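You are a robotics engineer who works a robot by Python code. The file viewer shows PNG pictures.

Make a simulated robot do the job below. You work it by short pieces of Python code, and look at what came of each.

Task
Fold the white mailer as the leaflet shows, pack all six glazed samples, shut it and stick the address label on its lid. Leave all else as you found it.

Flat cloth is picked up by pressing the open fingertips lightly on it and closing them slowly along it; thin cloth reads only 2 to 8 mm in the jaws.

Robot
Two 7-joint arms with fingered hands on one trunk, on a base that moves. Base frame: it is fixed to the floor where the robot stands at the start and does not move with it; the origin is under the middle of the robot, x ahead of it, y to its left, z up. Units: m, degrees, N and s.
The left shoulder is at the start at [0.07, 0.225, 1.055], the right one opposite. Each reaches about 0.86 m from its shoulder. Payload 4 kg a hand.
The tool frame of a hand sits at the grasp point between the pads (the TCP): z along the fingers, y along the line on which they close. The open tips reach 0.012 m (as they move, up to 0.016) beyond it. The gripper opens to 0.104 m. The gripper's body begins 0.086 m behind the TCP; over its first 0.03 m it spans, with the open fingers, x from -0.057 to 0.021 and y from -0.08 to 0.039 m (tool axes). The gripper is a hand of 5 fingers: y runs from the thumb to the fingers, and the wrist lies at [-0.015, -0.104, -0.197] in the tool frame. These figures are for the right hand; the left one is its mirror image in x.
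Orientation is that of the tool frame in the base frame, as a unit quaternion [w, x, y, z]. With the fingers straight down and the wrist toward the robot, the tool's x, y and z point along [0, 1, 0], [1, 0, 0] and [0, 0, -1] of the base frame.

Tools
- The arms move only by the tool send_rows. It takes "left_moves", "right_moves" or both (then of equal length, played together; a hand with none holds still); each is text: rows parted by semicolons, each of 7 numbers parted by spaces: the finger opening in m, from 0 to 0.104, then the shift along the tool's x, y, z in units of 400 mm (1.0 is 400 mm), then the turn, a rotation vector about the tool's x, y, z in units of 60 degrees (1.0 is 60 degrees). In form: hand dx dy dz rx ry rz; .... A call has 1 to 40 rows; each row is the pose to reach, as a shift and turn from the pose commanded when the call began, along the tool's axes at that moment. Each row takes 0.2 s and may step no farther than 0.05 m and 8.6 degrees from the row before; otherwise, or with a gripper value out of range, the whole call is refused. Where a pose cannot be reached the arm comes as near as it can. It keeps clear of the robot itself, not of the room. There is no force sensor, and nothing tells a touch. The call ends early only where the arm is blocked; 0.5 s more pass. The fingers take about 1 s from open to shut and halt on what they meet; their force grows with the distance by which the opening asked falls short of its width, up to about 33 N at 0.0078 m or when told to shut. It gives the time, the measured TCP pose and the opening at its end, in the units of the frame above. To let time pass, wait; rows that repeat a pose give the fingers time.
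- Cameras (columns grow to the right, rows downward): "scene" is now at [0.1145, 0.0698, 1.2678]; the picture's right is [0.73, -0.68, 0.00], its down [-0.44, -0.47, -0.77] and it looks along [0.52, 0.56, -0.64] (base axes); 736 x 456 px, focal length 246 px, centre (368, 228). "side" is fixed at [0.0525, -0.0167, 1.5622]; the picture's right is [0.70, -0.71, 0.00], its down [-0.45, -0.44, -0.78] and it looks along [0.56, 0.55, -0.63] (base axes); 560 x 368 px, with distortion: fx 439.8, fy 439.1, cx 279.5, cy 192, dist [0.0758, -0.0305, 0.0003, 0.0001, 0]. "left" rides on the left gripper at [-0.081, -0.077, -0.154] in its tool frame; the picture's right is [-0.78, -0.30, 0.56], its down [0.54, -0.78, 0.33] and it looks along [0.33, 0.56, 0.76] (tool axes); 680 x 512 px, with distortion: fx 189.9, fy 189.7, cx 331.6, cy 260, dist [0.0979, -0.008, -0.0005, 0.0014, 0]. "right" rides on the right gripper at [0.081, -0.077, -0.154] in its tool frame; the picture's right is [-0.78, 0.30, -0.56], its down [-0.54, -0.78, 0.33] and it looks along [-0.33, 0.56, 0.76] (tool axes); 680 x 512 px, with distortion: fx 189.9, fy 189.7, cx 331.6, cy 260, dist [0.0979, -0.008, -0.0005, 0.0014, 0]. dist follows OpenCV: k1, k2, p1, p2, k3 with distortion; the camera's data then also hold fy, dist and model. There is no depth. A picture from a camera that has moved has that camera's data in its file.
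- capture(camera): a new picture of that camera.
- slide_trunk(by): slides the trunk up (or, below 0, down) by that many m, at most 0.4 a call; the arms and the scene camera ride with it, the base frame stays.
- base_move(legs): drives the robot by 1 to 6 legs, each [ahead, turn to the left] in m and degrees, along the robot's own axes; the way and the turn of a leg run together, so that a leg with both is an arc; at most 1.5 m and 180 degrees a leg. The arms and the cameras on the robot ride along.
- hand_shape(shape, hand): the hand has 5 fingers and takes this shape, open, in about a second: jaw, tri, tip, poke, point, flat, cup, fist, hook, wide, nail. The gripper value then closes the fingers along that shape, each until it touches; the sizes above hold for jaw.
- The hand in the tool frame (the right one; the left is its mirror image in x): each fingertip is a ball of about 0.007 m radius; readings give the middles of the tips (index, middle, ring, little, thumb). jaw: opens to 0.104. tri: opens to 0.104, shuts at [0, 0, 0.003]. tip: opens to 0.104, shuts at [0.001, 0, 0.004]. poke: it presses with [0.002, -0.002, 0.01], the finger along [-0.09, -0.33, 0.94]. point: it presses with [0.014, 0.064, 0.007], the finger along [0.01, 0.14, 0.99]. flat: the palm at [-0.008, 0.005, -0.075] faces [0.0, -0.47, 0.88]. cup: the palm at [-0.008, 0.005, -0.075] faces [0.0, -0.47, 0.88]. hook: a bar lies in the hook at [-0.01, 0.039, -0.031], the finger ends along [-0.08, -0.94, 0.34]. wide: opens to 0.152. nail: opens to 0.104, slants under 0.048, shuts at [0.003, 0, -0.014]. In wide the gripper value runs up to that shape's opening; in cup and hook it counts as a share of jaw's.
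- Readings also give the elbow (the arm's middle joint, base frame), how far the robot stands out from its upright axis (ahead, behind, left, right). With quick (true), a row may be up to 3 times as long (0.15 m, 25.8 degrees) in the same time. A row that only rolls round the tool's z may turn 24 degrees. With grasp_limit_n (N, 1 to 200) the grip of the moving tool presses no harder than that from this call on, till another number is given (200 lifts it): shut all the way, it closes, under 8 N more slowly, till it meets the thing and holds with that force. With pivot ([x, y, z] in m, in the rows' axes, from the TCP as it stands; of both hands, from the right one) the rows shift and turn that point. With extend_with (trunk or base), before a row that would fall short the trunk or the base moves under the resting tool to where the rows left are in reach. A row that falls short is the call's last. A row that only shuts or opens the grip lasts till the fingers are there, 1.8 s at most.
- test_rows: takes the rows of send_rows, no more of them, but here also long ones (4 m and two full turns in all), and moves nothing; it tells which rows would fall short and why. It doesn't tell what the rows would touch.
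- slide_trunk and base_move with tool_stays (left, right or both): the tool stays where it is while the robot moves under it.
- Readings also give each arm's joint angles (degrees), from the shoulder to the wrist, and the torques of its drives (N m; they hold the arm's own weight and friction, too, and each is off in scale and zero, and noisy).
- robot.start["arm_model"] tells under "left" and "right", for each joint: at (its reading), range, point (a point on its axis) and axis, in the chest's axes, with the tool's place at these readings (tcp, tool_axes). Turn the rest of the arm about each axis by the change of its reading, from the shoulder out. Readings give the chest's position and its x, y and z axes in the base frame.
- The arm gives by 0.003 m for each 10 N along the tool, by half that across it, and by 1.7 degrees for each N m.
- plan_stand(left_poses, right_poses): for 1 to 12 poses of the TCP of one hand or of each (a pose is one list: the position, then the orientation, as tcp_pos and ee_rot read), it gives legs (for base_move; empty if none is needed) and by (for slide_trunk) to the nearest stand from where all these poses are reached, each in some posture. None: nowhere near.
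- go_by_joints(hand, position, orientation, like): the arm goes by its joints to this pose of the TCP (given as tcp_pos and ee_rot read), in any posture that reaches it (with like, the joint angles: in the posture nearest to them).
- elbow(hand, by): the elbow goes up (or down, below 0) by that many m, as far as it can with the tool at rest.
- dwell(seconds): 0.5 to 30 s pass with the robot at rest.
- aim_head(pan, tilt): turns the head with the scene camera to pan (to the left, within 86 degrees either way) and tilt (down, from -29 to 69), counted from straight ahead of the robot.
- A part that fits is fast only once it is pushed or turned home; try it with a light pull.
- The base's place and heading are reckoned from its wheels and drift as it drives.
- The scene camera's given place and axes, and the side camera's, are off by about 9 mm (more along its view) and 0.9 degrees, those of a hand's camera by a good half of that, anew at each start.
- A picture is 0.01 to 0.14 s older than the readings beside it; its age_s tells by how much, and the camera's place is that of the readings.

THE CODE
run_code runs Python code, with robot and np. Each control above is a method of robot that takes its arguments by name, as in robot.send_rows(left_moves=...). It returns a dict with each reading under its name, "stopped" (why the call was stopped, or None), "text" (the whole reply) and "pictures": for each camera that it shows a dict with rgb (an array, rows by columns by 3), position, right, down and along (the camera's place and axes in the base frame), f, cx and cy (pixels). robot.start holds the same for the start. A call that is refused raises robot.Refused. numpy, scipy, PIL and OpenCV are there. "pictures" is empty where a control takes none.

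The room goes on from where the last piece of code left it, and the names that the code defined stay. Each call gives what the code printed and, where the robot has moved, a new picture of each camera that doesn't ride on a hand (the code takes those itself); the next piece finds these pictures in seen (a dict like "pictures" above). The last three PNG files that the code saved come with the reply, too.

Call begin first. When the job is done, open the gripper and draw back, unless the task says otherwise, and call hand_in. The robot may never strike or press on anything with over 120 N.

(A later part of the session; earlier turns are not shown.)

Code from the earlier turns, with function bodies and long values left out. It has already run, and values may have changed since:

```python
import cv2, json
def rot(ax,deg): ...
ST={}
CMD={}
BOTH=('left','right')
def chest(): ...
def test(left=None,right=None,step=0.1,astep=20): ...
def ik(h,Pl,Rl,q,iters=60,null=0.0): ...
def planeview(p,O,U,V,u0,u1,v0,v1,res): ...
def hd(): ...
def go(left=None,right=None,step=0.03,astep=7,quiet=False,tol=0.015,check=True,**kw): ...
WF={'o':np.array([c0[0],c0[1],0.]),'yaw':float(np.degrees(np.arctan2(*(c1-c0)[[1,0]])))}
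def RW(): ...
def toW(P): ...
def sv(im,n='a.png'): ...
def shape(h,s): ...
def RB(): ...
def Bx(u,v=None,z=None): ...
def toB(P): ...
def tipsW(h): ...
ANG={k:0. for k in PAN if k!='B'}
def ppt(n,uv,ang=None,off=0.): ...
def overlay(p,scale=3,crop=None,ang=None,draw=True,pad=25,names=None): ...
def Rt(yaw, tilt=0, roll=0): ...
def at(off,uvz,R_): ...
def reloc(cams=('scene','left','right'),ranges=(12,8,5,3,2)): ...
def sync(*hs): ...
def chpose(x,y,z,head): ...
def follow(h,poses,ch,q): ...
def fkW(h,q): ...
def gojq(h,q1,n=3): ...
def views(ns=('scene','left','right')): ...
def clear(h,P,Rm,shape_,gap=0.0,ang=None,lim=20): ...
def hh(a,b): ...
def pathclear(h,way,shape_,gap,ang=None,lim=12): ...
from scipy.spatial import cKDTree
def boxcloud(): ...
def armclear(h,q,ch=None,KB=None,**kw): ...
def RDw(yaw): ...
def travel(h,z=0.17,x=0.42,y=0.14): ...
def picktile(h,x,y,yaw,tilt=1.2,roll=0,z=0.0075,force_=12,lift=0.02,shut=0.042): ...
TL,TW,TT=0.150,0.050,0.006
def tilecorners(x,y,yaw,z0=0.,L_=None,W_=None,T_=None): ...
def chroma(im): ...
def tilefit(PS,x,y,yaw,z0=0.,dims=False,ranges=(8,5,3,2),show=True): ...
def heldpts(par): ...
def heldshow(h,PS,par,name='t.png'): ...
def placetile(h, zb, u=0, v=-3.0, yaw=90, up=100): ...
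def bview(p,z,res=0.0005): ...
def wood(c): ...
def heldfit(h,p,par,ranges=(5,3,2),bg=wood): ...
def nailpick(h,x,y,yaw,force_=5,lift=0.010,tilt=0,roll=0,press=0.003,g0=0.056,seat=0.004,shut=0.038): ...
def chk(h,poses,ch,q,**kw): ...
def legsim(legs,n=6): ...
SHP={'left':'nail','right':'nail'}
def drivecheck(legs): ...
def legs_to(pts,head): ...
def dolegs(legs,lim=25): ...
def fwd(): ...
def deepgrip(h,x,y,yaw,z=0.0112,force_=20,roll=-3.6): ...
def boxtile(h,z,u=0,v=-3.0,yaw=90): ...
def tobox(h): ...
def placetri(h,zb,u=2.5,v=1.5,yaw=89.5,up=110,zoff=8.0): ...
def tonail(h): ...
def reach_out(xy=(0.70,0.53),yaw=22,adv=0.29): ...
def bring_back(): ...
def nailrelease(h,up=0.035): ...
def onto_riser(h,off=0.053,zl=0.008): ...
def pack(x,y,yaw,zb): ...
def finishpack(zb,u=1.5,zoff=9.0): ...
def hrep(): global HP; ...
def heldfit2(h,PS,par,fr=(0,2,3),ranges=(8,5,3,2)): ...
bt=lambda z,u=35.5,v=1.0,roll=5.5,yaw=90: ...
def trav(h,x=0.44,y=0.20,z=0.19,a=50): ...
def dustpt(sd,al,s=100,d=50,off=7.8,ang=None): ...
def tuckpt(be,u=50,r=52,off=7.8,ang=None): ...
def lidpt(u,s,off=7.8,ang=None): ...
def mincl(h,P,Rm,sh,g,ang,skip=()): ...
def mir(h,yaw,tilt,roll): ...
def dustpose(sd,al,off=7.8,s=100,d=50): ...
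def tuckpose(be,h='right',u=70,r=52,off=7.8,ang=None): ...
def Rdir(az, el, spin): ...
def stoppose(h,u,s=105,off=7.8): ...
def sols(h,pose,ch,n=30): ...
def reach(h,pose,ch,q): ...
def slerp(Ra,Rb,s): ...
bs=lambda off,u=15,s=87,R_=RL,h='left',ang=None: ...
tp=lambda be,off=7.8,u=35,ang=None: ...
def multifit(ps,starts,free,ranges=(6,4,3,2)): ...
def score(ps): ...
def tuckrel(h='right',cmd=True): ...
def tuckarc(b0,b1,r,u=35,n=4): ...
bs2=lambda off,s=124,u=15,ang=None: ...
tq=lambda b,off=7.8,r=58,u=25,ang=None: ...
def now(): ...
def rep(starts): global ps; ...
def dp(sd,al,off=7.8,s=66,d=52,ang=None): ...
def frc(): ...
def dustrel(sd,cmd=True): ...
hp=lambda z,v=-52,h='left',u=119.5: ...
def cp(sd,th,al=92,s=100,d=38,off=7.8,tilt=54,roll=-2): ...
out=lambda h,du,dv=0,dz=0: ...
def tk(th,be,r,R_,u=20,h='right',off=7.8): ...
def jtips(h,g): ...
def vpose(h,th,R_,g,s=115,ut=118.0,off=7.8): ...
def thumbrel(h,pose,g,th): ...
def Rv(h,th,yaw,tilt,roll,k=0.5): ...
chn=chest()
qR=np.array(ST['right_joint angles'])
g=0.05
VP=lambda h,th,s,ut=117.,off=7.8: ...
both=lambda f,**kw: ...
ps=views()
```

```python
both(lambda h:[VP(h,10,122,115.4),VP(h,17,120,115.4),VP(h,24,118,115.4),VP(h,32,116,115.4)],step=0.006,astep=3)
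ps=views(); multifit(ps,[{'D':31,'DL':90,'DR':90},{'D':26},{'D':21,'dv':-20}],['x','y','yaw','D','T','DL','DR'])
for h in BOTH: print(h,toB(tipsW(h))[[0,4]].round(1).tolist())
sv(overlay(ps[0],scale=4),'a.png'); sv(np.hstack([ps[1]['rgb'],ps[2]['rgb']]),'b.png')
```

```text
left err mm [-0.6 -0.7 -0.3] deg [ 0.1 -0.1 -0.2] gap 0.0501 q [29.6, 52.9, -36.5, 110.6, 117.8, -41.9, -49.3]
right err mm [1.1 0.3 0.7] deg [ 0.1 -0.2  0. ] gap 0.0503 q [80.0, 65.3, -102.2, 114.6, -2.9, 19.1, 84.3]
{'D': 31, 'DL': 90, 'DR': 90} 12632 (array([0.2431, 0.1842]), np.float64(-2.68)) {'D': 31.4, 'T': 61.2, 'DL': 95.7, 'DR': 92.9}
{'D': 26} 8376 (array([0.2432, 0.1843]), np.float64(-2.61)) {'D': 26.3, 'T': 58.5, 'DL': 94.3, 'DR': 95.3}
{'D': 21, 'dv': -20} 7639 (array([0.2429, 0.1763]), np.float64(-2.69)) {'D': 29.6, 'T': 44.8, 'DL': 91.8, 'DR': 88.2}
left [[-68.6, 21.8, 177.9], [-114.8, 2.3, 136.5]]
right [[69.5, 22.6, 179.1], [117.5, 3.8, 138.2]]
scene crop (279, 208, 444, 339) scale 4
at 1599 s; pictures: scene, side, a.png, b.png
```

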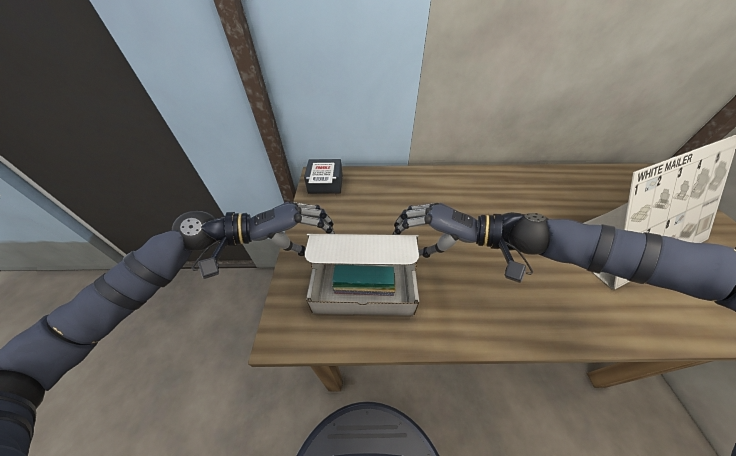

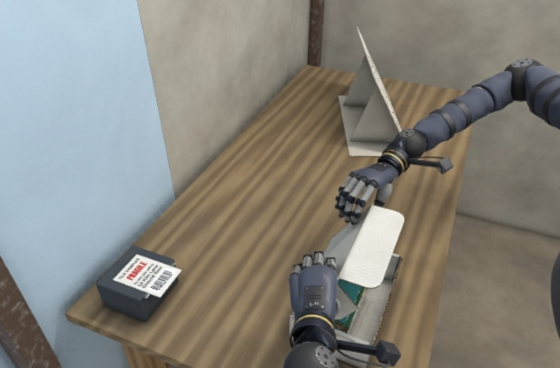

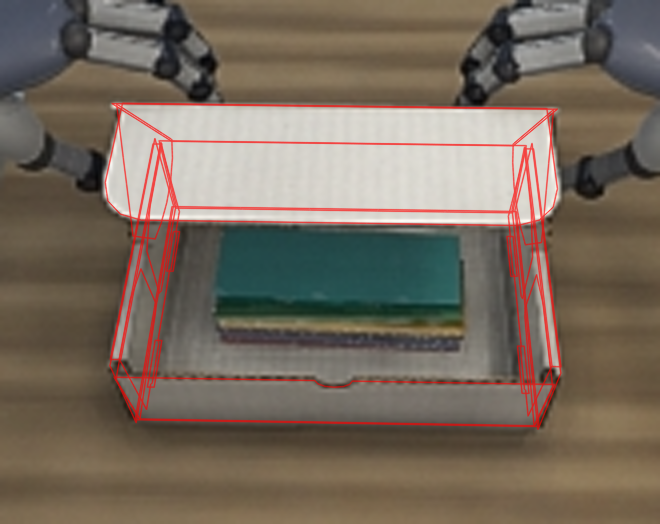

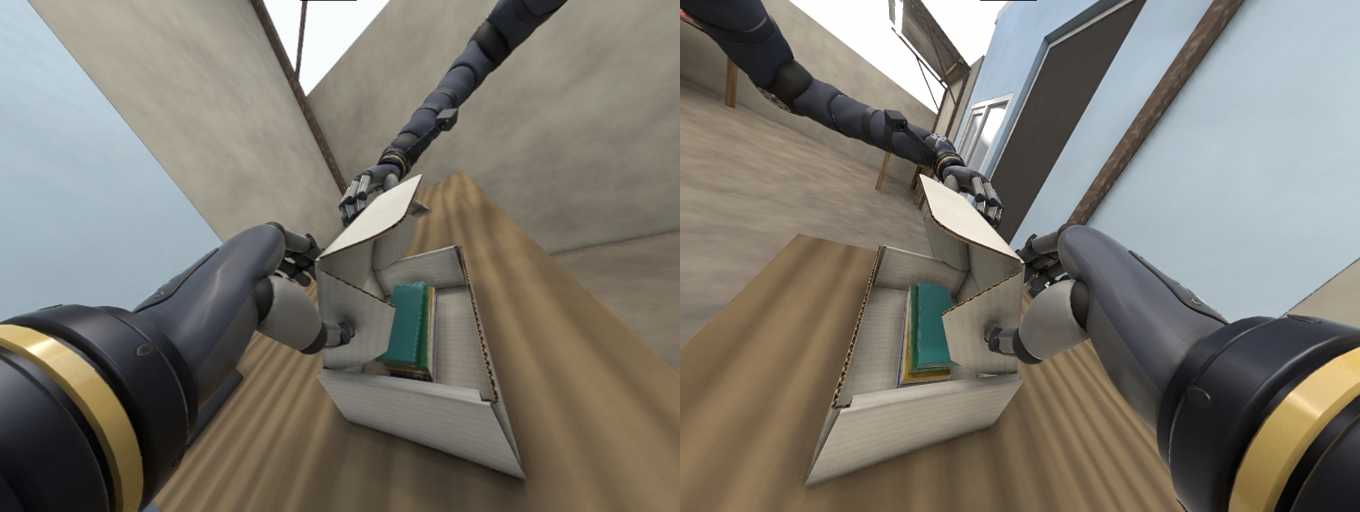

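```python
print(clear('right',*VP('right',56,116,116.2),'jaw',g,{'D':56,'DL':90,'DR':90},lim=16))
both(lambda h:[VP(h,40,116,116),VP(h,48,116,116.2),VP(h,56,116,116.4)],step=0.006,astep=3)
ps=views(); multifit(ps,[{'D':55,'DL':90,'DR':90,'T':61},{'D':50,'T':60}],['x','y','yaw','D','T','DL','DR'])
for h in BOTH: print(h,toB(tipsW(h))[[0,4]].round(1).tolist())
sv(overlay(ps[1],scale=3),'a.png'); sv(np.hstack([ps[1]['rgb'],ps[2]['rgb']]),'b.png')
```

```text
{'index-D': -2, 'rest-D': 7, 'thumb-DR': -3}
left err mm [-0.4  0.9  0.3] deg [0.  0.1 0.2] gap 0.0498 q [15.0, 54.4, -30.2, 116.5, 120.7, -36.2, -69.2]
right err mm [1.3 0.6 0.4] deg [-0.1  0.2 -0.2] gap 0.0498 q [55.7, 69.0, -84.5, 120.6, 2.1, 15.4, 58.4]
{'D': 55, 'DL': 90, 'DR': 90, 'T': 61} 10579 (array([0.243 , 0.1834]), np.float64(-2.61)) {'D': 55.4, 'T': 55.1, 'DL': 91.0, 'DR': 92.2}
{'D': 50, 'T': 60} 7452 (array([0.2431, 0.1836]), np.float64(-2.63)) {'D': 51.1, 'T': 67.3, 'DL': 94.8, 'DR': 92.2}
left [[-69.8, -12.1, 146.0], [-117.1, -21.8, 103.6]]
right [[70.9, -14.2, 147.0], [118.9, -23.2, 103.0]]
left crop (273, 158, 513, 448) scale 3
at 1601 s; pictures: scene, side, a.png, b.png
```

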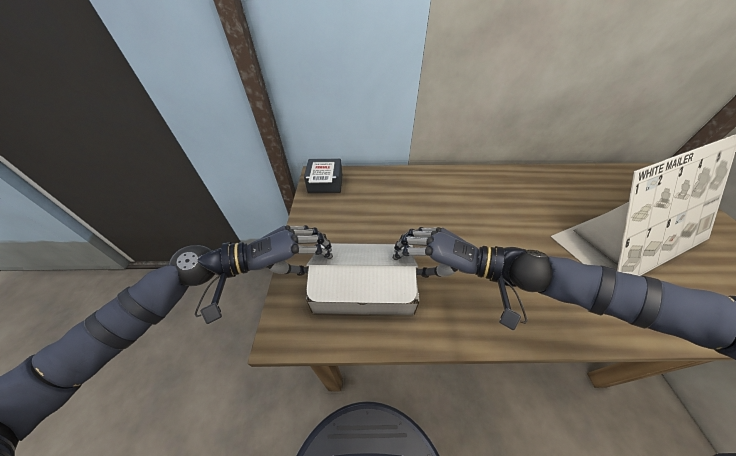

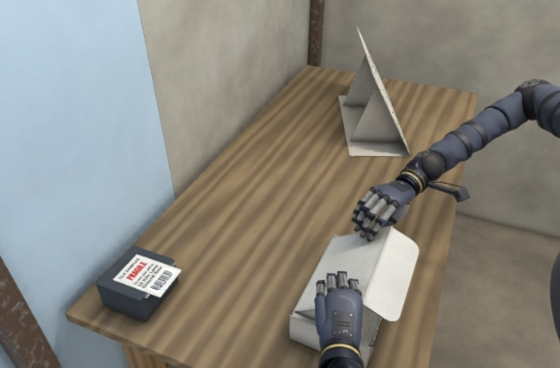

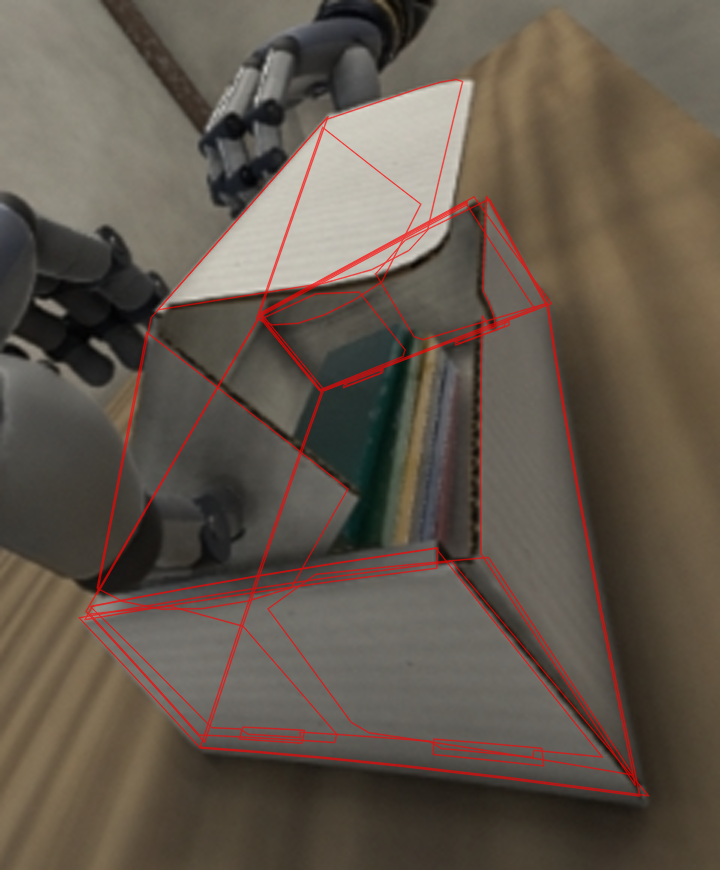

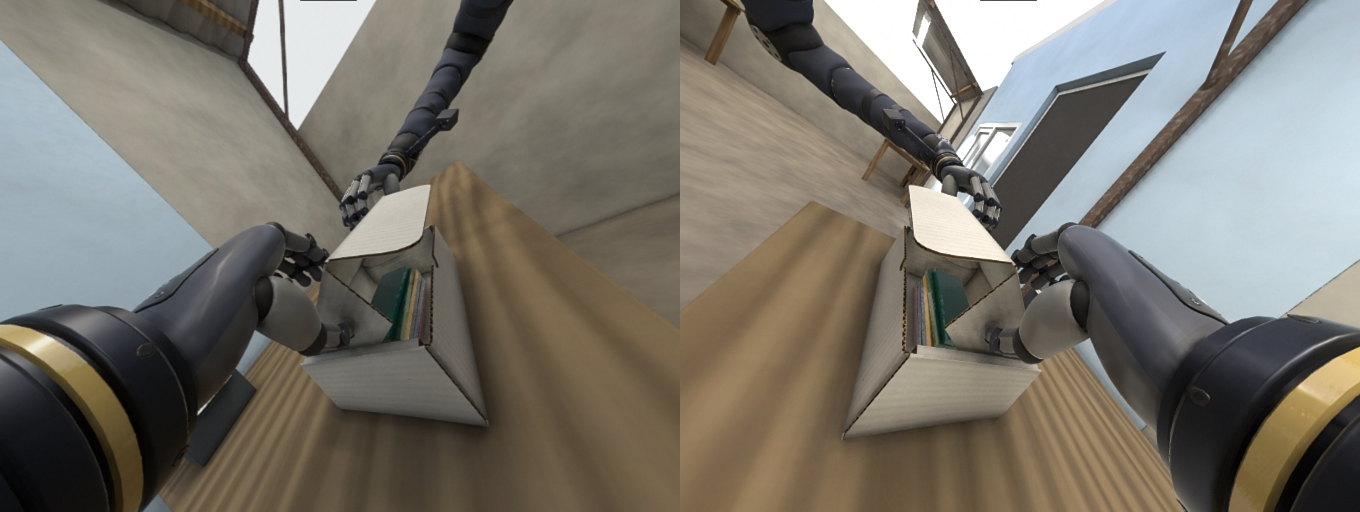

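```python
both(lambda h:[VP(h,56,116,124),VP(h,48,116,130),VP(h,38,118,135),VP(h,28,122,140,12)],step=0.006,astep=3,quiet=True)
both(lambda h:[VP(h,28,150,200,25)],step=0.015,quiet=True)
ps=views(); multifit(ps,[{'D':d,'DL':86,'DR':86,'T':57} for d in (32,38,44,50)],['x','y','yaw','D','T','DL','DR'])
sv(overlay(ps[1],scale=3),'a.png'); sv(overlay(ps[2],scale=3),'b.png')
```

```text
{'D': 32, 'DL': 86, 'DR': 86, 'T': 57} 13028 (array([0.2432, 0.184 ]), np.float64(-2.58)) {'D': 39.1, 'T': 35.0, 'DL': 90.7, 'DR': 90.7}
{'D': 38, 'DL': 86, 'DR': 86, 'T': 57} 14383 (array([0.2431, 0.184 ]), np.float64(-2.68)) {'D': 39.5, 'T': 55.2, 'DL': 90.3, 'DR': 89.8}
{'D': 44, 'DL': 86, 'DR': 86, 'T': 57} 14442 (array([0.2431, 0.1839]), np.float64(-2.74)) {'D': 39.7, 'T': 54.8, 'DL': 90.1, 'DR': 89.7}
{'D': 50, 'DL': 86, 'DR': 86, 'T': 57} 13070 (array([0.243 , 0.1841]), np.float64(-2.64)) {'D': 41.7, 'T': 53.8, 'DL': 81.3, 'DR': 87.8}
left crop (329, 171, 528, 419) scale 3
right crop (122, 171, 328, 426) scale 3
at 1606 s; pictures: scene, side, a.png, b.png
```

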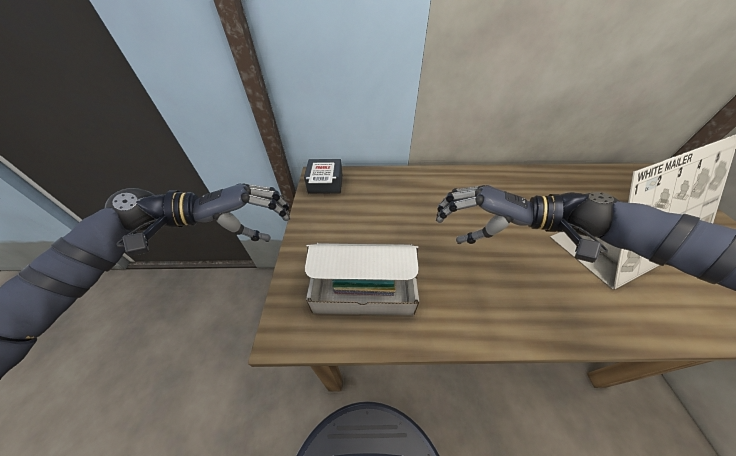

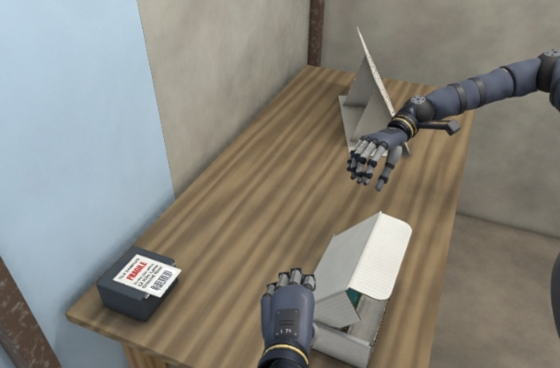

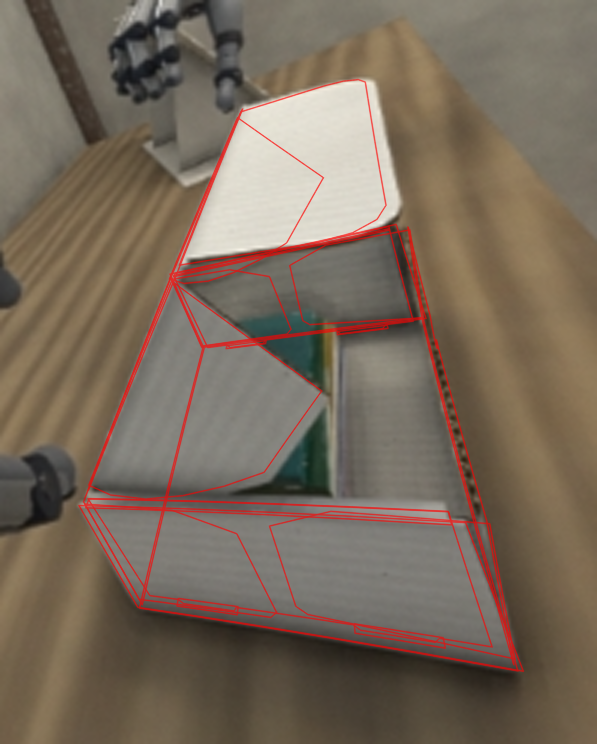

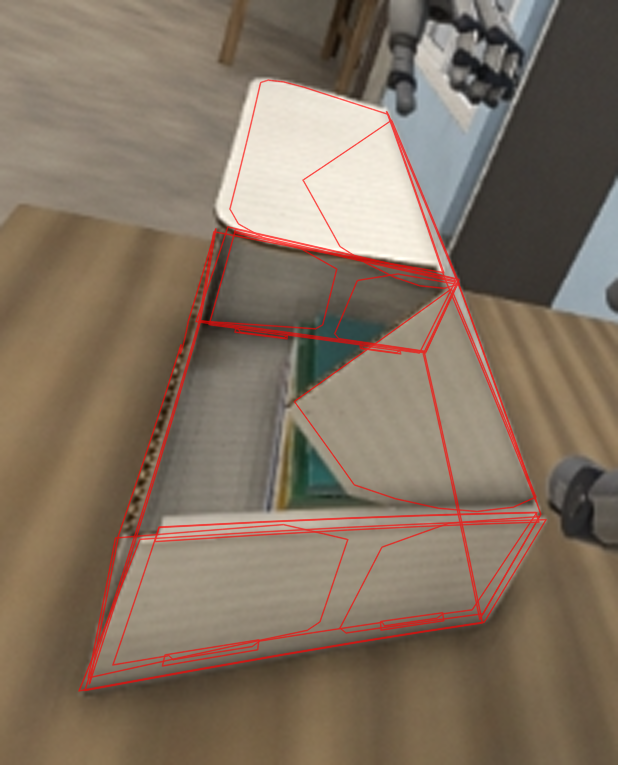

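```python
def sideview(p,u,v0=-130,v1=100,z0=0,z1=230,res=0.33,draw=True):
    im=planeview(p,Bx(u,0,0),RB()[:,1],np.array([0,0,1.]),v0/1000,v1/1000,z0/1000,z1/1000,res/1000); ov=im.copy()
    for v in range(int(np.ceil(v0/20))*20,v1,20): c=int((v-v0)/res); cv2.line(ov,(c,0),(c,im.shape[0]),(0,160,255),1); cv2.putText(ov,str(v),(c+2,12),0,0.4,(255,0,0),1)
    for z in range(int(np.ceil(z0/20))*20,z1,20): c=int((z1-z)/res); cv2.line(ov,(0,c),(im.shape[1],c),(0,160,255),1); cv2.putText(ov,str(z),(2,c-2),0,0.4,(255,0,0),1)
    if draw:
        pts=[ppt('K',[(0,76.5)])[0],lidpt(0,0,0),lidpt(0,149,0),tuckpt(ANG['T'],0,TL,0)]; f=[ppt('F',[(0,-76.5)])[0],ppt('F',[(0,-151)])[0]]
        for L_ in (pts,f):
            for a,b in zip(L_[:-1],L_[1:]): cv2.line(ov,(int((a[1]-v0)/res),int((z1-a[2])/res)),(int((b[1]-v0)/res),int((z1-b[2])/res)),(255,0,0),1)
    return cv2.addWeighted(ov,.45,im,.55,0)
TL=67
sv(np.hstack([sideview(ps[1],-105),sideview(ps[2],105)]),'a.png')
sv(np.hstack([sideview(ps[1],-118,z1=120),sideview(ps[2],118,z1=120)]),'b.png')
```

```text
at 1606 s; pictures: a.png, b.png
```

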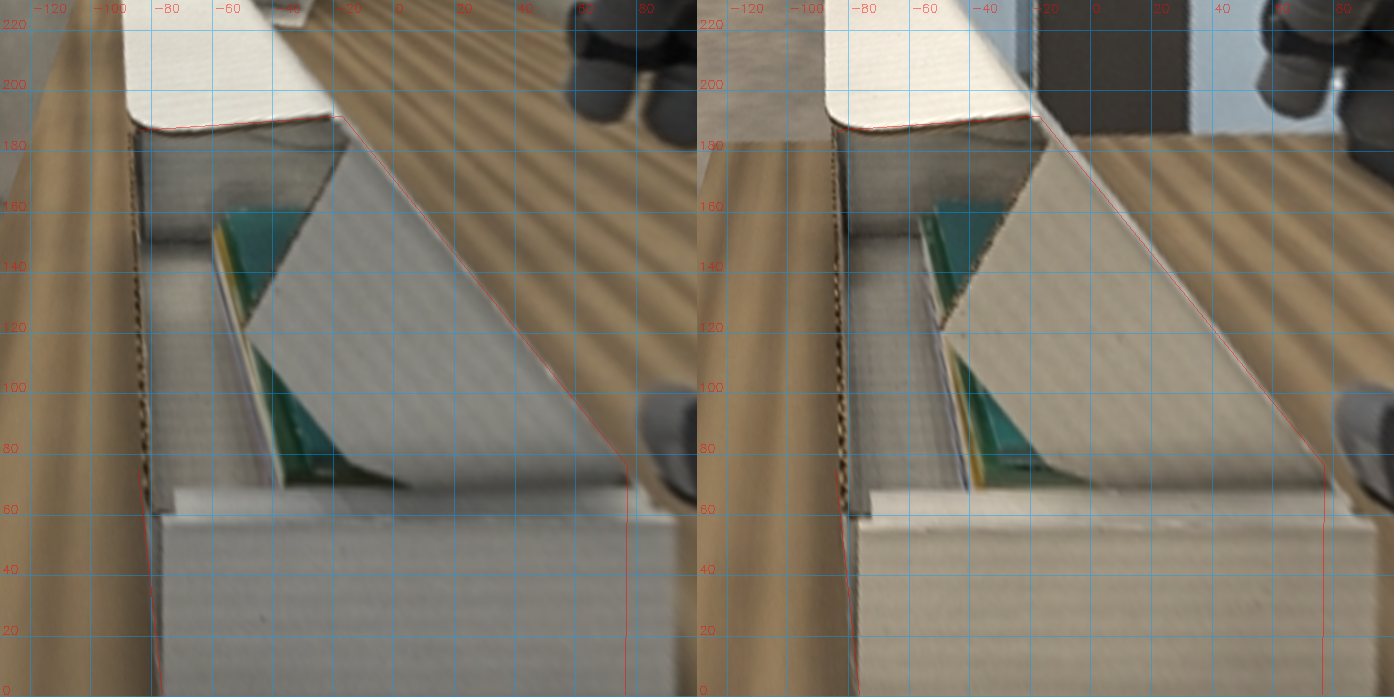

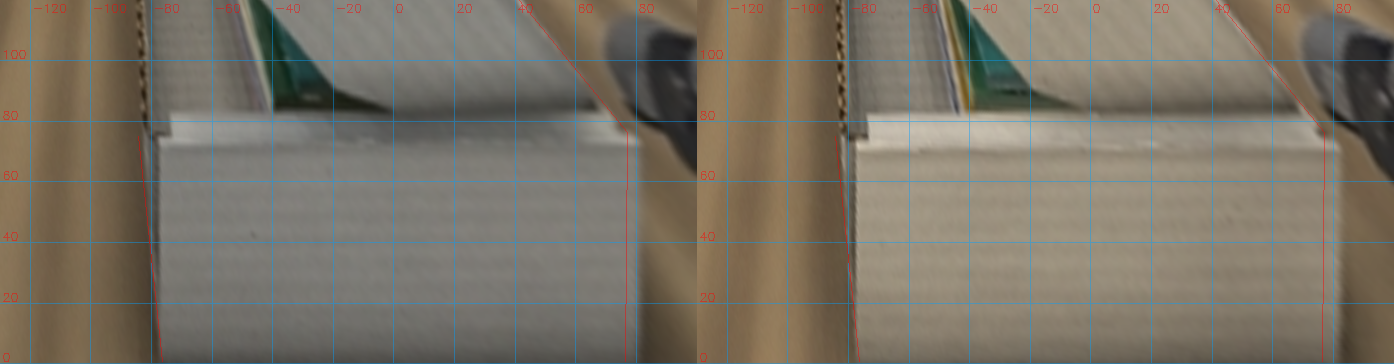

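```python
ANG.update(F=86.,DL=88.,DR=88.); LL=150.3; TL=69.5
def lidfr(th):
    a=np.radians(th); H=lidpt(0,0,0); return H,np.array([0,-np.sin(a),np.cos(a)]),np.array([0,-np.cos(a),-np.sin(a)])
def fpose(th,be,R_,u=-10,s=124,off=7.6,g=None):
    # index on the lid's top, thumb on the tuck at angle be; returns pose, gap, r, thumb u
    H,S_,D_=lidfr(th); I=H+np.array([u,0,0])+s*S_-off*D_; b=np.radians(be); t=np.cos(b)*S_+np.sin(b)*D_; n=np.sin(b)*S_-np.cos(b)*D_; C=H+LL*S_
    def T(g): a,c=jtips('right',g); return I+RB().T@R_@(c-a)*1000
    if g is None:
        f0,f1=(T(0)-C)@n-7.6,(T(0.1)-C)@n-7.6; g=0.1*f0/(f0-f1)
    return at(jtips('right',g)[0],I,R_)+(g,),round((T(g)-C)@t,1),round(T(g)[0]),round((T(g)-C)@n,1)
def Rf(th,yaw,tilt,roll,k=0.6): return RB()@rot([1,0,0],k*(th-66))@RB().T@Rt(yaw,tilt,roll)
chn=chest(); qR=np.array(ST['right_joint angles'])
for yaw,tilt,roll,s in ((125,25,-15,120),(125,30,-15,124),(120,30,-10,124),(115,30,-10,124),(130,25,-20,124),(110,30,-5,124),(120,25,-20,120)):
    print(yaw,tilt,roll,s); poses=[]
    for th,be in ((48,57),(48,80),(48,101),(60,101),(73,101)):
        pose,r,ut,_=fpose(th,be,Rf(th,yaw,tilt,roll),s=s); poses.append(pose)
        print('   ',th,be,'g',round(pose[2]*1000),'r',r,'ut',ut,clear('right',pose[0],pose[1],'jaw',pose[2],{'D':th+0.5,'T':be},lim=9))
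    q=reach('right',poses[0],chn,qR); Q=follow('right',poses,chn,q) if q is not None else []; print('   ',np.round(Q).tolist()[::2],[toW(p[0]+p[1]@np.array([-0.015,-0.104,-0.197])).round(2).tolist() for p in poses[-1:]])
```

```text
125 25 -15 120
    48 57 g -508 r -446.7 ut -261 {'index-D': -1, 'rest-D': 6}
    48 80 g 117 r 90.2 ut 63 {'index-D': -1, 'rest-D': 6}
    48 101 g 59 r 43.8 ut 33 {'index-D': -1, 'rest-D': 6, 'thumb-T': 0}
    60 101 g 53 r 36.7 ut 30 {'index-D': -1, 'rest-D': 6, 'thumb-T': 0}
    73 101 g 48 r 30.3 ut 28 {'index-D': -1, 'rest-D': 5, 'thumb-F': 8, 'thumb-T': 0}
    [] [[0.31, -0.05, 0.23]]
125 30 -15 124
    48 57 g -191 r -174.9 ut -93 {'index-D': -1, 'rest-D': 6}
    48 80 g 146 r 120.5 ut 75 {'index-D': -1, 'rest-D': 6}
    48 101 g 60 r 48.0 ut 32 {'index-D': -1, 'rest-D': 6, 'thumb-T': 0}
    60 101 g 52 r 39.9 ut 28 {'index-D': -1, 'rest-D': 5, 'thumb-T': 0}
    73 101 g 46 r 32.8 ut 25 {'index-D': -1, 'rest-D': 5, 'thumb-F': 5, 'thumb-T': 0}
    [[137.0, -4.0, -141.0, 119.0, 30.0, -44.0, 133.0]] [[0.32, -0.06, 0.21]]
120 30 -10 124
    48 57 g -219 r -205.9 ut -93 {'index-D': -1, 'rest-D': 4}
    48 80 g 126 r 107.7 ut 56 {'index-D': -1, 'rest-D': 4}
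    48 101 g 54 r 45.6 ut 25 {'index-D': -1, 'rest-D': 4, 'thumb-T': 0}
    60 101 g 48 r 38.0 ut 22 {'index-D': -1, 'rest-D': 4, 'thumb-T': 0}
    73 101 g 42 r 31.3 ut 20 {'index-D': -1, 'rest-D': 3, 'thumb-F': 7, 'thumb-T': 0}
    [[137.0, -4.0, -142.0, 116.0, 32.0, -40.0, 135.0]] [[0.32, -0.06, 0.21]]
115 30 -10 124
    48 57 g -246 r -236.5 ut -89 {'index-D': -1, 'rest-D': 4}
    48 80 g 110 r 97.4 ut 41 {'index-D': -1, 'rest-D': 4}
    48 101 g 49 r 43.0 ut 19 {'index-D': -1, 'rest-D': 4, 'thumb-T': 0}
    60 101 g 44 r 35.9 ut 17 {'index-D': -1, 'rest-D': 3, 'thumb-T': 0}
    73 101 g 39 r 29.5 ut 15 {'index-D': -1, 'rest-D': 3, 'thumb-F': 9, 'thumb-T': 0}
    [[139.0, -7.0, -143.0, 113.0, 40.0, -40.0, 134.0]] [[0.3, -0.07, 0.21]]
130 25 -20 124
    48 57 g -329 r -278.6 ut -188 {'index-D': -1, 'rest-D': 7}
    48 80 g 120 r 88.4 ut 73 {'index-D': -1, 'rest-D': 7}
    48 101 g 58 r 40.6 ut 37 {'index-D': -1, 'rest-D': 7, 'thumb-T': 0}
    60 101 g 52 r 33.8 ut 33 {'index-D': -1, 'rest-D': 7, 'thumb-T': 0}
    73 101 g 47 r 27.7 ut 30 {'index-D': -1, 'rest-D': 6, 'thumb-T': 0}
    [[139.0, -14.0, -145.0, 101.0, 44.0, -26.0, 120.0]] [[0.32, -0.06, 0.23]]
110 30 -5 124
    48 57 g -279 r -274.0 ut -83 {'index-D': -1, 'rest-D': 2}
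    48 80 g 101 r 91.9 ut 30 {'index-D': -1, 'rest-D': 2}
    48 101 g 46 r 41.9 ut 14 {'index-D': -1, 'rest-D': 2, 'thumb-T': 0}
    60 101 g 41 r 35.0 ut 12 {'index-D': -1, 'rest-D': 2, 'thumb-T': 0}
    73 101 g 36 r 28.8 ut 11 {'index-D': -1, 'rest-D': 2, 'thumb-T': 0}
    [[139.0, -7.0, -145.0, 110.0, 41.0, -36.0, 137.0]] [[0.3, -0.06, 0.21]]
120 25 -20 120
    48 57 g -724 r -657.7 ut -326 {'index-D': -1, 'rest-D': 6}
    48 80 g 101 r 80.6 ut 47 {'index-D': -1, 'rest-D': 6, 'thumb-T': 7}
    48 101 g 53 r 40.4 ut 26 {'index-D': -1, 'rest-D': 6, 'thumb-T': 0}
    60 101 g 47 r 33.8 ut 23 {'index-D': -1, 'rest-D': 6, 'thumb-T': 0}
    73 101 g 43 r 27.7 ut 21 {'index-D': -1, 'rest-D': 6, 'thumb-T': 0}
    [] [[0.28, -0.06, 0.22]]
at 1606 s; pictures: none, as the robot has not moved
```

```python
def thpose(th,be,r,R_,g,u=20,off=7.6):
    H,S_,D_=lidfr(th); b=np.radians(be); t=np.cos(b)*S_+np.sin(b)*D_; n=np.sin(b)*S_-np.cos(b)*D_
    return at(jtips('right',g)[1],H+np.array([u,0,0])+LL*S_+r*t+off*n,R_)+(g,)
FO=(120,27,-14); c0=toW(chn[0]); KB=cKDTree(boxcloud())
pose,r53,ut,_=fpose(53,101,Rf(53,*FO),u=-20,s=122); g53=pose[2]; print(g53,r53,ut)
seq=[(39.6,55),(47,66),(52,80),(53,92),(53,101)]
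poses=[thpose(th,be,r53,Rf(53,*FO),g53,ut) for th,be in seq]+[fpose(th,101,Rf(th,*FO),u=-20,s=122)[0] for th in (62,73)]
for (th,be),p in zip(seq+[(62,101),(73,101)],poses): print(th,be,round(p[2]*1000),clear('right',p[0],p[1],'jaw',p[2],{'D':th+0.5,'T':be},lim=12))
for back in (0,0.06):
    ch=chpose(c0[0],c0[1]-back,c0[2],hd()-WF['yaw']); print('back',back)
    S_=sols('right',poses[4][:2],ch,24)
    for yaw,tilt,roll,u,z in ((145,33,25,-70,55),(135,20,10,-60,55),(150,20,10,-60,55),(140,10,0,-50,55),(160,30,15,-60,55)):
        R_=mir('left',yaw,tilt,roll); p=at(jtips('left',0.08)[0],(u,84.5,z),R_)
        q=reach('left',p,ch,np.array(ST['left_joint angles']))
        print(yaw,tilt,roll,clear('left',*p,'jaw',0.08,{'D':40},lim=15),None if q is None else q.round(0))
```

```text
0.05023866637120784 39.2 14
39.6 55 50 {'thumb-T': 0}
47 66 50 {'index-D': 9, 'index-T': 9, 'thumb-T': 0}
52 80 50 {'index-D': 2, 'index-T': 7, 'rest-D': 8, 'thumb-T': 0}
53 92 50 {'index-D': -1, 'rest-D': 5, 'thumb-T': 0}
53 101 50 {'index-D': -1, 'rest-D': 5, 'thumb-T': 0}
62 101 46 {'index-D': -1, 'rest-D': 5, 'thumb-T': 0}
73 101 42 {'index-D': -1, 'rest-D': 4, 'thumb-F': 9, 'thumb-T': 0}
back 0
    [ 77.  24. -97. 138.  15. -97.  83.] m 6 elbow [0.59 0.1  0.3 ]
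    [  54.   23.  -78.  138.    5. -101.   61.] m 6 elbow [0.58 0.05 0.19]
    [  0. -13. -39. 139. -25. -88.  -7.] m 5 elbow [ 0.38 -0.19  0.05]
    [  0. -13. -39. 139. -25. -88.  -7.] m 5 elbow [ 0.38 -0.19  0.05]
    [ -2. -16. -38. 139. -26. -86. -10.] m 5 elbow [ 0.36 -0.2   0.06]
    [ 14.   2. -47. 139. -17. -96.  14.] m 5 elbow [ 0.46 -0.11  0.05]
    [ 10.  -2. -45. 139. -19. -94.   8.] m 5 elbow [ 0.44 -0.13  0.05]
    [ -5. -20. -37. 139. -27. -84. -15.] m 3 elbow [ 0.34 -0.21  0.06]
145 33 25 {'index-K': -1, 'index-D': 3, 'index-DL': 14, 'rest-K': 14, 'thumb-B': 8, 'thumb-KL': 10, 'thumb-SL': 8, 'thumb-IL': 15} [ 31.  39. -41.  81. 121. -54. -61.]
135 20 10 {'body-D': -1, 'body-DL': -1, 'index-K': -1, 'index-D': 0, 'index-DL': 11, 'rest-K': 11, 'rest-D': 13, 'thumb-B': 14, 'thumb-KL': 0, 'thumb-DL': 11, 'thumb-SL': -3, 'thumb-PL': 1, 'thumb-IL': 4} [ 37.  49. -56. 107.  72. -33.  -6.]
150 20 10 {'body-D': 11, 'body-DL': 11, 'index-K': -1, 'index-D': 1, 'rest-K': 14, 'thumb-KL': 13, 'thumb-SL': 10} [ 40.  45. -51.  94.  98. -46. -39.]
140 10 0 {'body-D': 4, 'body-DL': 4, 'body-T': -17, 'index-K': -1, 'index-D': 0, 'rest-K': 12, 'rest-D': 13, 'thumb-KL': -2, 'thumb-D': -2, 'thumb-DL': -3, 'thumb-SL': -5, 'thumb-PL': -3, 'thumb-IL': 1} [ 45.  45. -59. 110.  58. -49.   3.]
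160 30 15 {'body-D': 15, 'body-DL': 15, 'index-K': -1, 'index-D': 2, 'rest-K': 15, 'thumb-B': 10, 'thumb-KL': 11, 'thumb-SL': 9} [ 39.  36. -44.  76. 116. -62. -66.]
back 0.06
    [ 79.  27. -95. 129.  18. -86.  78.] m 15 elbow [0.6  0.03 0.31]
    [ 48.  22. -66. 129.   6. -92.  49.] m 15 elbow [ 0.58 -0.03  0.17]
    [ 35.  15. -54. 129.  -0. -93.  34.] m 15 elbow [ 0.54 -0.07  0.11]
    [ 51.  24. -69. 129.   8. -92.  52.] m 15 elbow [ 0.58 -0.02  0.18]
    [ 15.  -5. -36. 129. -13. -89.   4.] m 15 elbow [ 0.43 -0.16  0.06]
    [  9. -13. -32. 129. -17. -86.  -6.] m 10 elbow [ 0.38 -0.19  0.06]
    [  9. -14. -31. 129. -17. -86.  -7.] m 9 elbow [ 0.38 -0.2   0.06]
    [  9. -14. -31. 129. -18. -86.  -7.] m 9 elbow [ 0.38 -0.2   0.06]
145 33 25 {'index-K': -1, 'index-D': 3, 'index-DL': 14, 'rest-K': 14, 'thumb-B': 8, 'thumb-KL': 10, 'thumb-SL': 8, 'thumb-IL': 15} [ 41.  31. -42.  63. 121. -61. -66.]
135 20 10 {'body-D': -1, 'body-DL': -1, 'index-K': -1, 'index-D': 0, 'index-DL': 11, 'rest-K': 11, 'rest-D': 13, 'thumb-B': 14, 'thumb-KL': 0, 'thumb-DL': 11, 'thumb-SL': -3, 'thumb-PL': 1, 'thumb-IL': 4} [ 44.  43. -56.  93.  82. -36. -18.]
150 20 10 {'body-D': 11, 'body-DL': 11, 'index-K': -1, 'index-D': 1, 'rest-K': 14, 'thumb-KL': 13, 'thumb-SL': 10} [ 46.  37. -51.  79. 101. -52. -47.]
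140 10 0 {'body-D': 4, 'body-DL': 4, 'body-T': -17, 'index-K': -1, 'index-D': 0, 'rest-K': 12, 'rest-D': 13, 'thumb-KL': -2, 'thumb-D': -2, 'thumb-DL': -3, 'thumb-SL': -5, 'thumb-PL': -3, 'thumb-IL': 1} [ 51.  40. -60.  96.  66. -48.  -7.]
160 30 15 {'body-D': 15, 'body-DL': 15, 'index-K': -1, 'index-D': 2, 'rest-K': 15, 'thumb-B': 10, 'thumb-KL': 11, 'thumb-SL': 9} [ 48.  28. -45.  57. 117. -69. -72.]
at 1606 s; pictures: none, as the robot has not moved
```

```python
dolegs([[-0.06,0]],lim=10); reloc(); KB=cKDTree(boxcloud()); chn=chest()
RS=mir('left',155,30,22); gS=0.09
sp=lambda u,v,z: at(jtips('left',gS)[0],(u,v,z),RS)+(gS,)
wayL=[sp(-190,100,150),sp(-150,105,75),sp(-60,100,58)]
print(pathclear('left',wayL,'jaw',None,lim=25),clear('left',*sp(-60,85,58)[:2],'jaw',gS,lim=18))
Q=chk('left',[tuple(CMD['left'])]+wayL,chn,np.array(ST['left_joint angles']),shape_='jaw',gap=gS); test(left=wayL)
R53=Rf(53,*FO); pose,r53,ut,_=fpose(53,101,R53,u=-25,s=122); g53=pose[2]
pa=thpose(39.6,55,r53,R53,g53,ut,off=25)
wayR=[(Bx(170,-20,240),slerp(CMD['right'][1],R53,0.4),g53),(pa[0]+[0,0,0.02],R53,g53),pa]
print(pathclear('right',wayR,'jaw',None,lim=25))
poses=[thpose(th,be,r53,R53,g53,ut) for th,be in seq]+[fpose(th,101,Rf(th,*FO),u=-25,s=122)[0] for th in (62,73)]
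Q=chk('right',[tuple(CMD['right'])]+wayR+poses[4:],chn,np.array(ST['right_joint angles']),shape_='jaw',gap=g53); test(right=wayR+poses)
for p in (pa,poses[4],poses[-1]): print(hh((*sp(-60,85,58)[:2],'jaw',gS),(p[0],p[1],'jaw',p[2])))
```

```text
('left', 'box') ((44, 'index'), [0.24, -0.31, 89.29])
('right', 'box') ((46, 'index'), [0.24, -0.31, 89.29])
end [ 0.238 -0.332  0.37  89.288]
stopped None [ 0.237 -0.331  0.37 ] 89.4
reloc 0.1 [-0.2  2.3  0. ] chest [ 0.236 -0.329  0.37 ] heading 89.3
{'index-K': 14, 'index-KL': 18, 'index-SL': 17, 'index-D': 18, 'index-DL': 21, 'index-PL': 22, 'index-IL': 21, 'thumb-B': 14, 'thumb-K': 18, 'thumb-KL': 16, 'thumb-SL': 14, 'thumb-IL': 21} {'index-K': -1, 'index-D': 4, 'rest-K': 15, 'thumb-B': 14, 'thumb-KL': 16, 'thumb-SL': 14}
 reached 13 of 13
   [ 29.  61. -27. 105. 131. -54. -53.] {'stand': (336, 'rest'), 'box': (40, 'index'), 'wall': (495, 'rest'), 'table': 257} elbow [-0.27 -0.15  0.23]
   [ 57.  37. -41.  47. 123. -87. -68.] {'stand': (185, 'rest'), 'box': (94, 'index'), 'wall': (359, 'rest'), 'table': 193} elbow [-0.17 -0.02  0.23]
   [ 54.  29. -42.  40. 121. -83. -76.] {'stand': (160, 'rest'), 'box': (31, 'index'), 'wall': (356, 'rest'), 'table': 104} elbow [-0.13 -0.01  0.21]
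   [ 49.  25. -44.  50. 118. -72. -70.] {'stand': (166, 'rest'), 'box': (15, 'thumb'), 'wall': (365, 'rest'), 'table': 66} elbow [-0.11 -0.01  0.18]
every row is in reach
left fingertips at the last pose, as now bent (base frame): [[0.454, 0.307, 0.831], [0.445, 0.32, 0.826], [0.435, 0.333, 0.824], [0.421, 0.345, 0.829], [0.41, 0.272, 0.798]]
{'thumb-T': 16}
 reached 5 of 25
   [  87.   76. -102.  110.  -10.   35.   97.] {'stand': (227, 'body'), 'box': (47, 'index'), 'wall': (519, 'rest'), 'table': 223} elbow [ 0.78 -0.17  0.36]
   [ 129.   72. -137.  125.  -64.   10.  162.] {'stand': (308, 'body'), 'box': (63, 'index'), 'wall': (506, 'rest'), 'table': 286} elbow [ 0.77 -0.17  0.43]
right hand would fall short: row 4, 5, 6, 7, 8, 9, 10, 11, 12 (row 4: joint 5, 7 at its end (1 is at the shoulder); short by 0.068 m and 12.0 degrees; another posture of the arm reaches the last pose; with extend_with the robot looks for a place from which the rows are in reach)
right fingertips at the last pose, as now bent (base frame): [[0.542, 0.204, 0.904], [0.554, 0.215, 0.908], [0.566, 0.224, 0.916], [0.577, 0.228, 0.93], [0.59, 0.172, 0.873]]
(159, 'index', 'index')
(116, 'index', 'index')
(124, 'index', 'index')
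at 1608 s; pictures: scene, side
```

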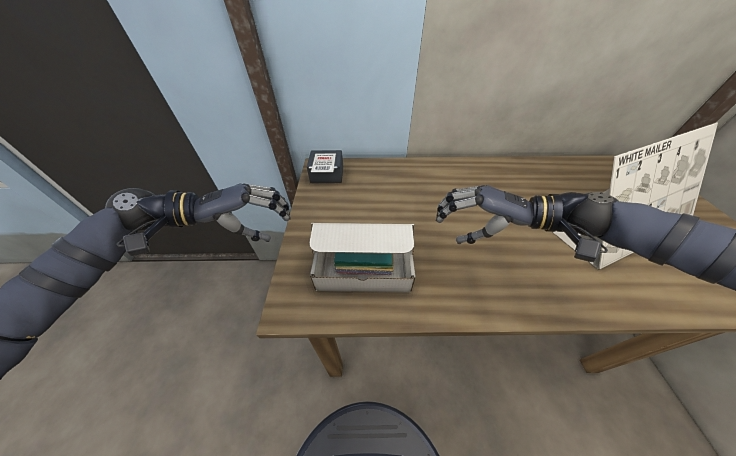

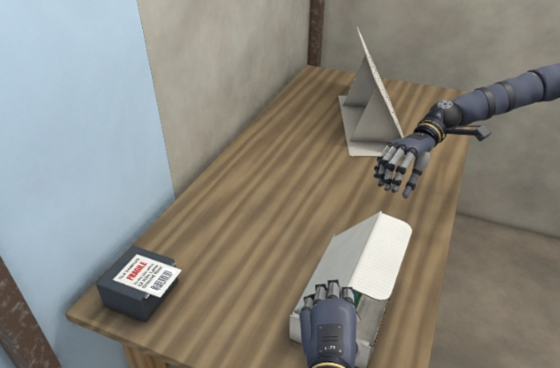

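```python
pst=(pa[0]+np.array([0,0,0.04]),R53)
S_=sols('right',pst,chn,30)
q0=np.array(ST['right_joint angles'])
q1,ok=ik('right',chn[1].T@(pst[0]-chn[0]),chn[1].T@R53,np.array([75,30,-80,125,25,-100,65.]),200); print(q1.round(0),ok)
for s in np.linspace(0,1,7):
    q=q0*(1-s)+q1*s; P,Rr,_=fkW('right',q); print(round(s,2),toB(P).round(0),armclear('right',q,chn,KB=KB,shape_='jaw',gap=0.05))
Q=chk('right',[pst,pa]+poses[2:],chn,q1,shape_='jaw',gap=g53)
```

```text
[ 82.  24. -73. 129.  35. -96.  64.] m 15 elbow [0.59 0.04 0.33]
    [  85.   25.  -75.  129. -144.   94. -114.] m 15 elbow [0.59 0.04 0.35]
    [105.  27. -94. 129.  44. -81.  82.] m 15 elbow [0.6  0.03 0.45]
    [  79.   23.  -70.  129. -147.   97. -118.] m 15 elbow [0.58 0.04 0.32]
    [  62.   14.  -54.  129.   22. -106.   44.] m 9 elbow [0.53 0.03 0.23]
    [  58.   12.  -51.  129.   18. -108.   39.] m 7 elbow [0.52 0.02 0.21]
    [  36.  -14.  -32.  129.  -10. -111.    1.] m 4 elbow [ 0.37 -0.06  0.12]
    [  50.    4.  -43.  129.    9. -111.   27.] m 4 elbow [ 0.48 -0.    0.17]
[ 80.  24. -71. 129.  34. -97.  63.] True
0.0 [181. -37. 203.] {'stand': (229, 'body'), 'box': (47, 'index'), 'wall': (520, 'rest'), 'table': 224}
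0.17 [118.  19. 241.] {'stand': (275, 'fore'), 'box': (33, 'thumb'), 'wall': (467, 'rest'), 'table': 252}
0.33 [ 67.  52. 270.] {'stand': (301, 'fore'), 'box': (68, 'thumb'), 'wall': (436, 'rest'), 'table': 276}
0.5 [ 29.  62. 285.] {'stand': (297, 'upper'), 'box': (84, 'thumb'), 'wall': (427, 'rest'), 'table': 294}
0.67 [  3.  49. 285.] {'stand': (281, 'upper'), 'box': (76, 'thumb'), 'wall': (440, 'rest'), 'table': 287}
0.83 [-10.  15. 277.] {'stand': (279, 'upper'), 'box': (59, 'thumb'), 'wall': (473, 'rest'), 'table': 279}
1.0 [ -5. -34. 268.] {'stand': (290, 'upper'), 'box': (57, 'thumb'), 'wall': (520, 'rest'), 'table': 272}
 reached 25 of 25
   [ 80.  24. -71. 129.  34. -97.  63.] {'stand': (290, 'upper'), 'box': (57, 'thumb'), 'wall': (520, 'rest'), 'table': 272} elbow [0.58 0.04 0.32]
   [ 76.  25. -76. 130.  28. -94.  64.] {'stand': (286, 'upper'), 'box': (17, 'thumb'), 'wall': (520, 'rest'), 'table': 248} elbow [0.59 0.03 0.3 ]
   [ 69.  26. -84. 131.  16. -92.  68.] {'stand': (284, 'upper'), 'box': (-6, 'rest'), 'wall': (536, 'rest'), 'table': 211} elbow [0.59 0.02 0.26]
   [ 68.  26. -85. 130.  15. -90.  68.] {'stand': (284, 'upper'), 'box': (-6, 'rest'), 'wall': (532, 'rest'), 'table': 207} elbow [0.6  0.02 0.26]
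   [ 68.  26. -85. 129.  14. -89.  68.] {'stand': (284, 'upper'), 'box': (-5, 'rest'), 'wall': (527, 'rest'), 'table': 206} elbow [0.6  0.02 0.26]
   [ 65.  26. -90. 131.   3. -90.  71.] {'stand': (286, 'upper'), 'box': (-5, 'rest'), 'wall': (539, 'rest'), 'table': 189} elbow [0.59 0.01 0.24]
   [ 62.  25. -97. 130. -11. -91.  73.] {'stand': (290, 'upper'), 'box': (-7, 'body'), 'wall': (551, 'rest'), 'table': 153} elbow [0.59 0.   0.22]
at 1608 s; pictures: none, as the robot has not moved
```

```python
P,Rr=CMD['right']; go(right=[(P+np.array([0,0,0.04]),Rr,g53)],quiet=True)
gojq('right',q1,n=5); sync('right')
go(right=[(pa[0]+np.array([0,0,0.01]),R53,g53)],step=0.015)
go(left=wayL[:2],step=0.02,quiet=True); go(left=wayL[2:],step=0.012); now()
ps=views(); multifit(ps,[{}],['x','y','yaw','D','T'])
print(toB(tipsW('left')).round(1).tolist(),toB(tipsW('right')).round(1).tolist())
sv(np.hstack([ps[1]['rgb'],ps[2]['rgb']]),'a.png'); sv(overlay(ps[2],scale=2),'b.png')
```

```text
right goj None err mm [-0.   0.6 -0.5] deg [-0.2 -0.2  0.1] q [89.8, 66.2, -94.7, 115.7, -8.2, 9.0, 101.0]
right goj None err mm [0.7 0.6 0.6] deg [ 0.1 -0.1  0.1] q [87.4, 55.6, -89.1, 119.0, 5.6, -17.3, 87.9]
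right goj None err mm [-0.5  0.1 -0.6] deg [ 0.1  0.  -0. ] q [90.0, 45.3, -88.3, 122.4, 13.2, -43.0, 84.7]
right goj None err mm [-0.1 -0.3 -0.4] deg [-0.1 -0.4 -0.1] q [82.0, 34.3, -76.6, 125.8, 24.3, -70.5, 70.9]
right goj None err mm [ 0.5 -0.9 -0.9] deg [-0.1 -0.   0.1] q [84.2, 24.9, -74.3, 129.1, 36.4, -94.4, 65.7]
right err mm [0.4 1.  1.5] deg [-0.1 -0.1  0.1] gap 0.0491 q [80.8, 25.2, -77.4, 129.7, 31.3, -93.1, 67.0]
left err mm [-0.9 -0.4  3.4] deg [-0.1  0.2  0. ] gap 0.0899 q [49.2, 25.4, -43.4, 50.6, 117.3, -72.4, -69.4]
left {'stand': (167, 'rest'), 'box': (14, 'index'), 'wall': (366, 'rest'), 'table': 71} elbow [-0.11 -0.01  0.18]
right {'stand': (287, 'fore'), 'box': (29, 'thumb'), 'wall': (521, 'rest'), 'table': 273} elbow [0.59 0.04 0.32]
{} 7513 (array([0.2428, 0.1839]), np.float64(-2.78)) {'D': 39.8, 'T': 62.0}
[[-59.9, 100.5, 61.0], [-64.6, 115.5, 55.2], [-70.5, 130.8, 53.3], [-83.4, 147.3, 61.0], [-145.3, 67.0, 7.6]] [[-24.1, -8.9, 244.1], [-9.1, -1.0, 247.4], [6.3, 5.2, 254.0], [17.4, 7.8, 268.2], [10.9, -61.0, 224.3]]
right crop (83, 206, 384, 508) scale 2
at 1622 s; pictures: scene, side, a.png, b.png
```

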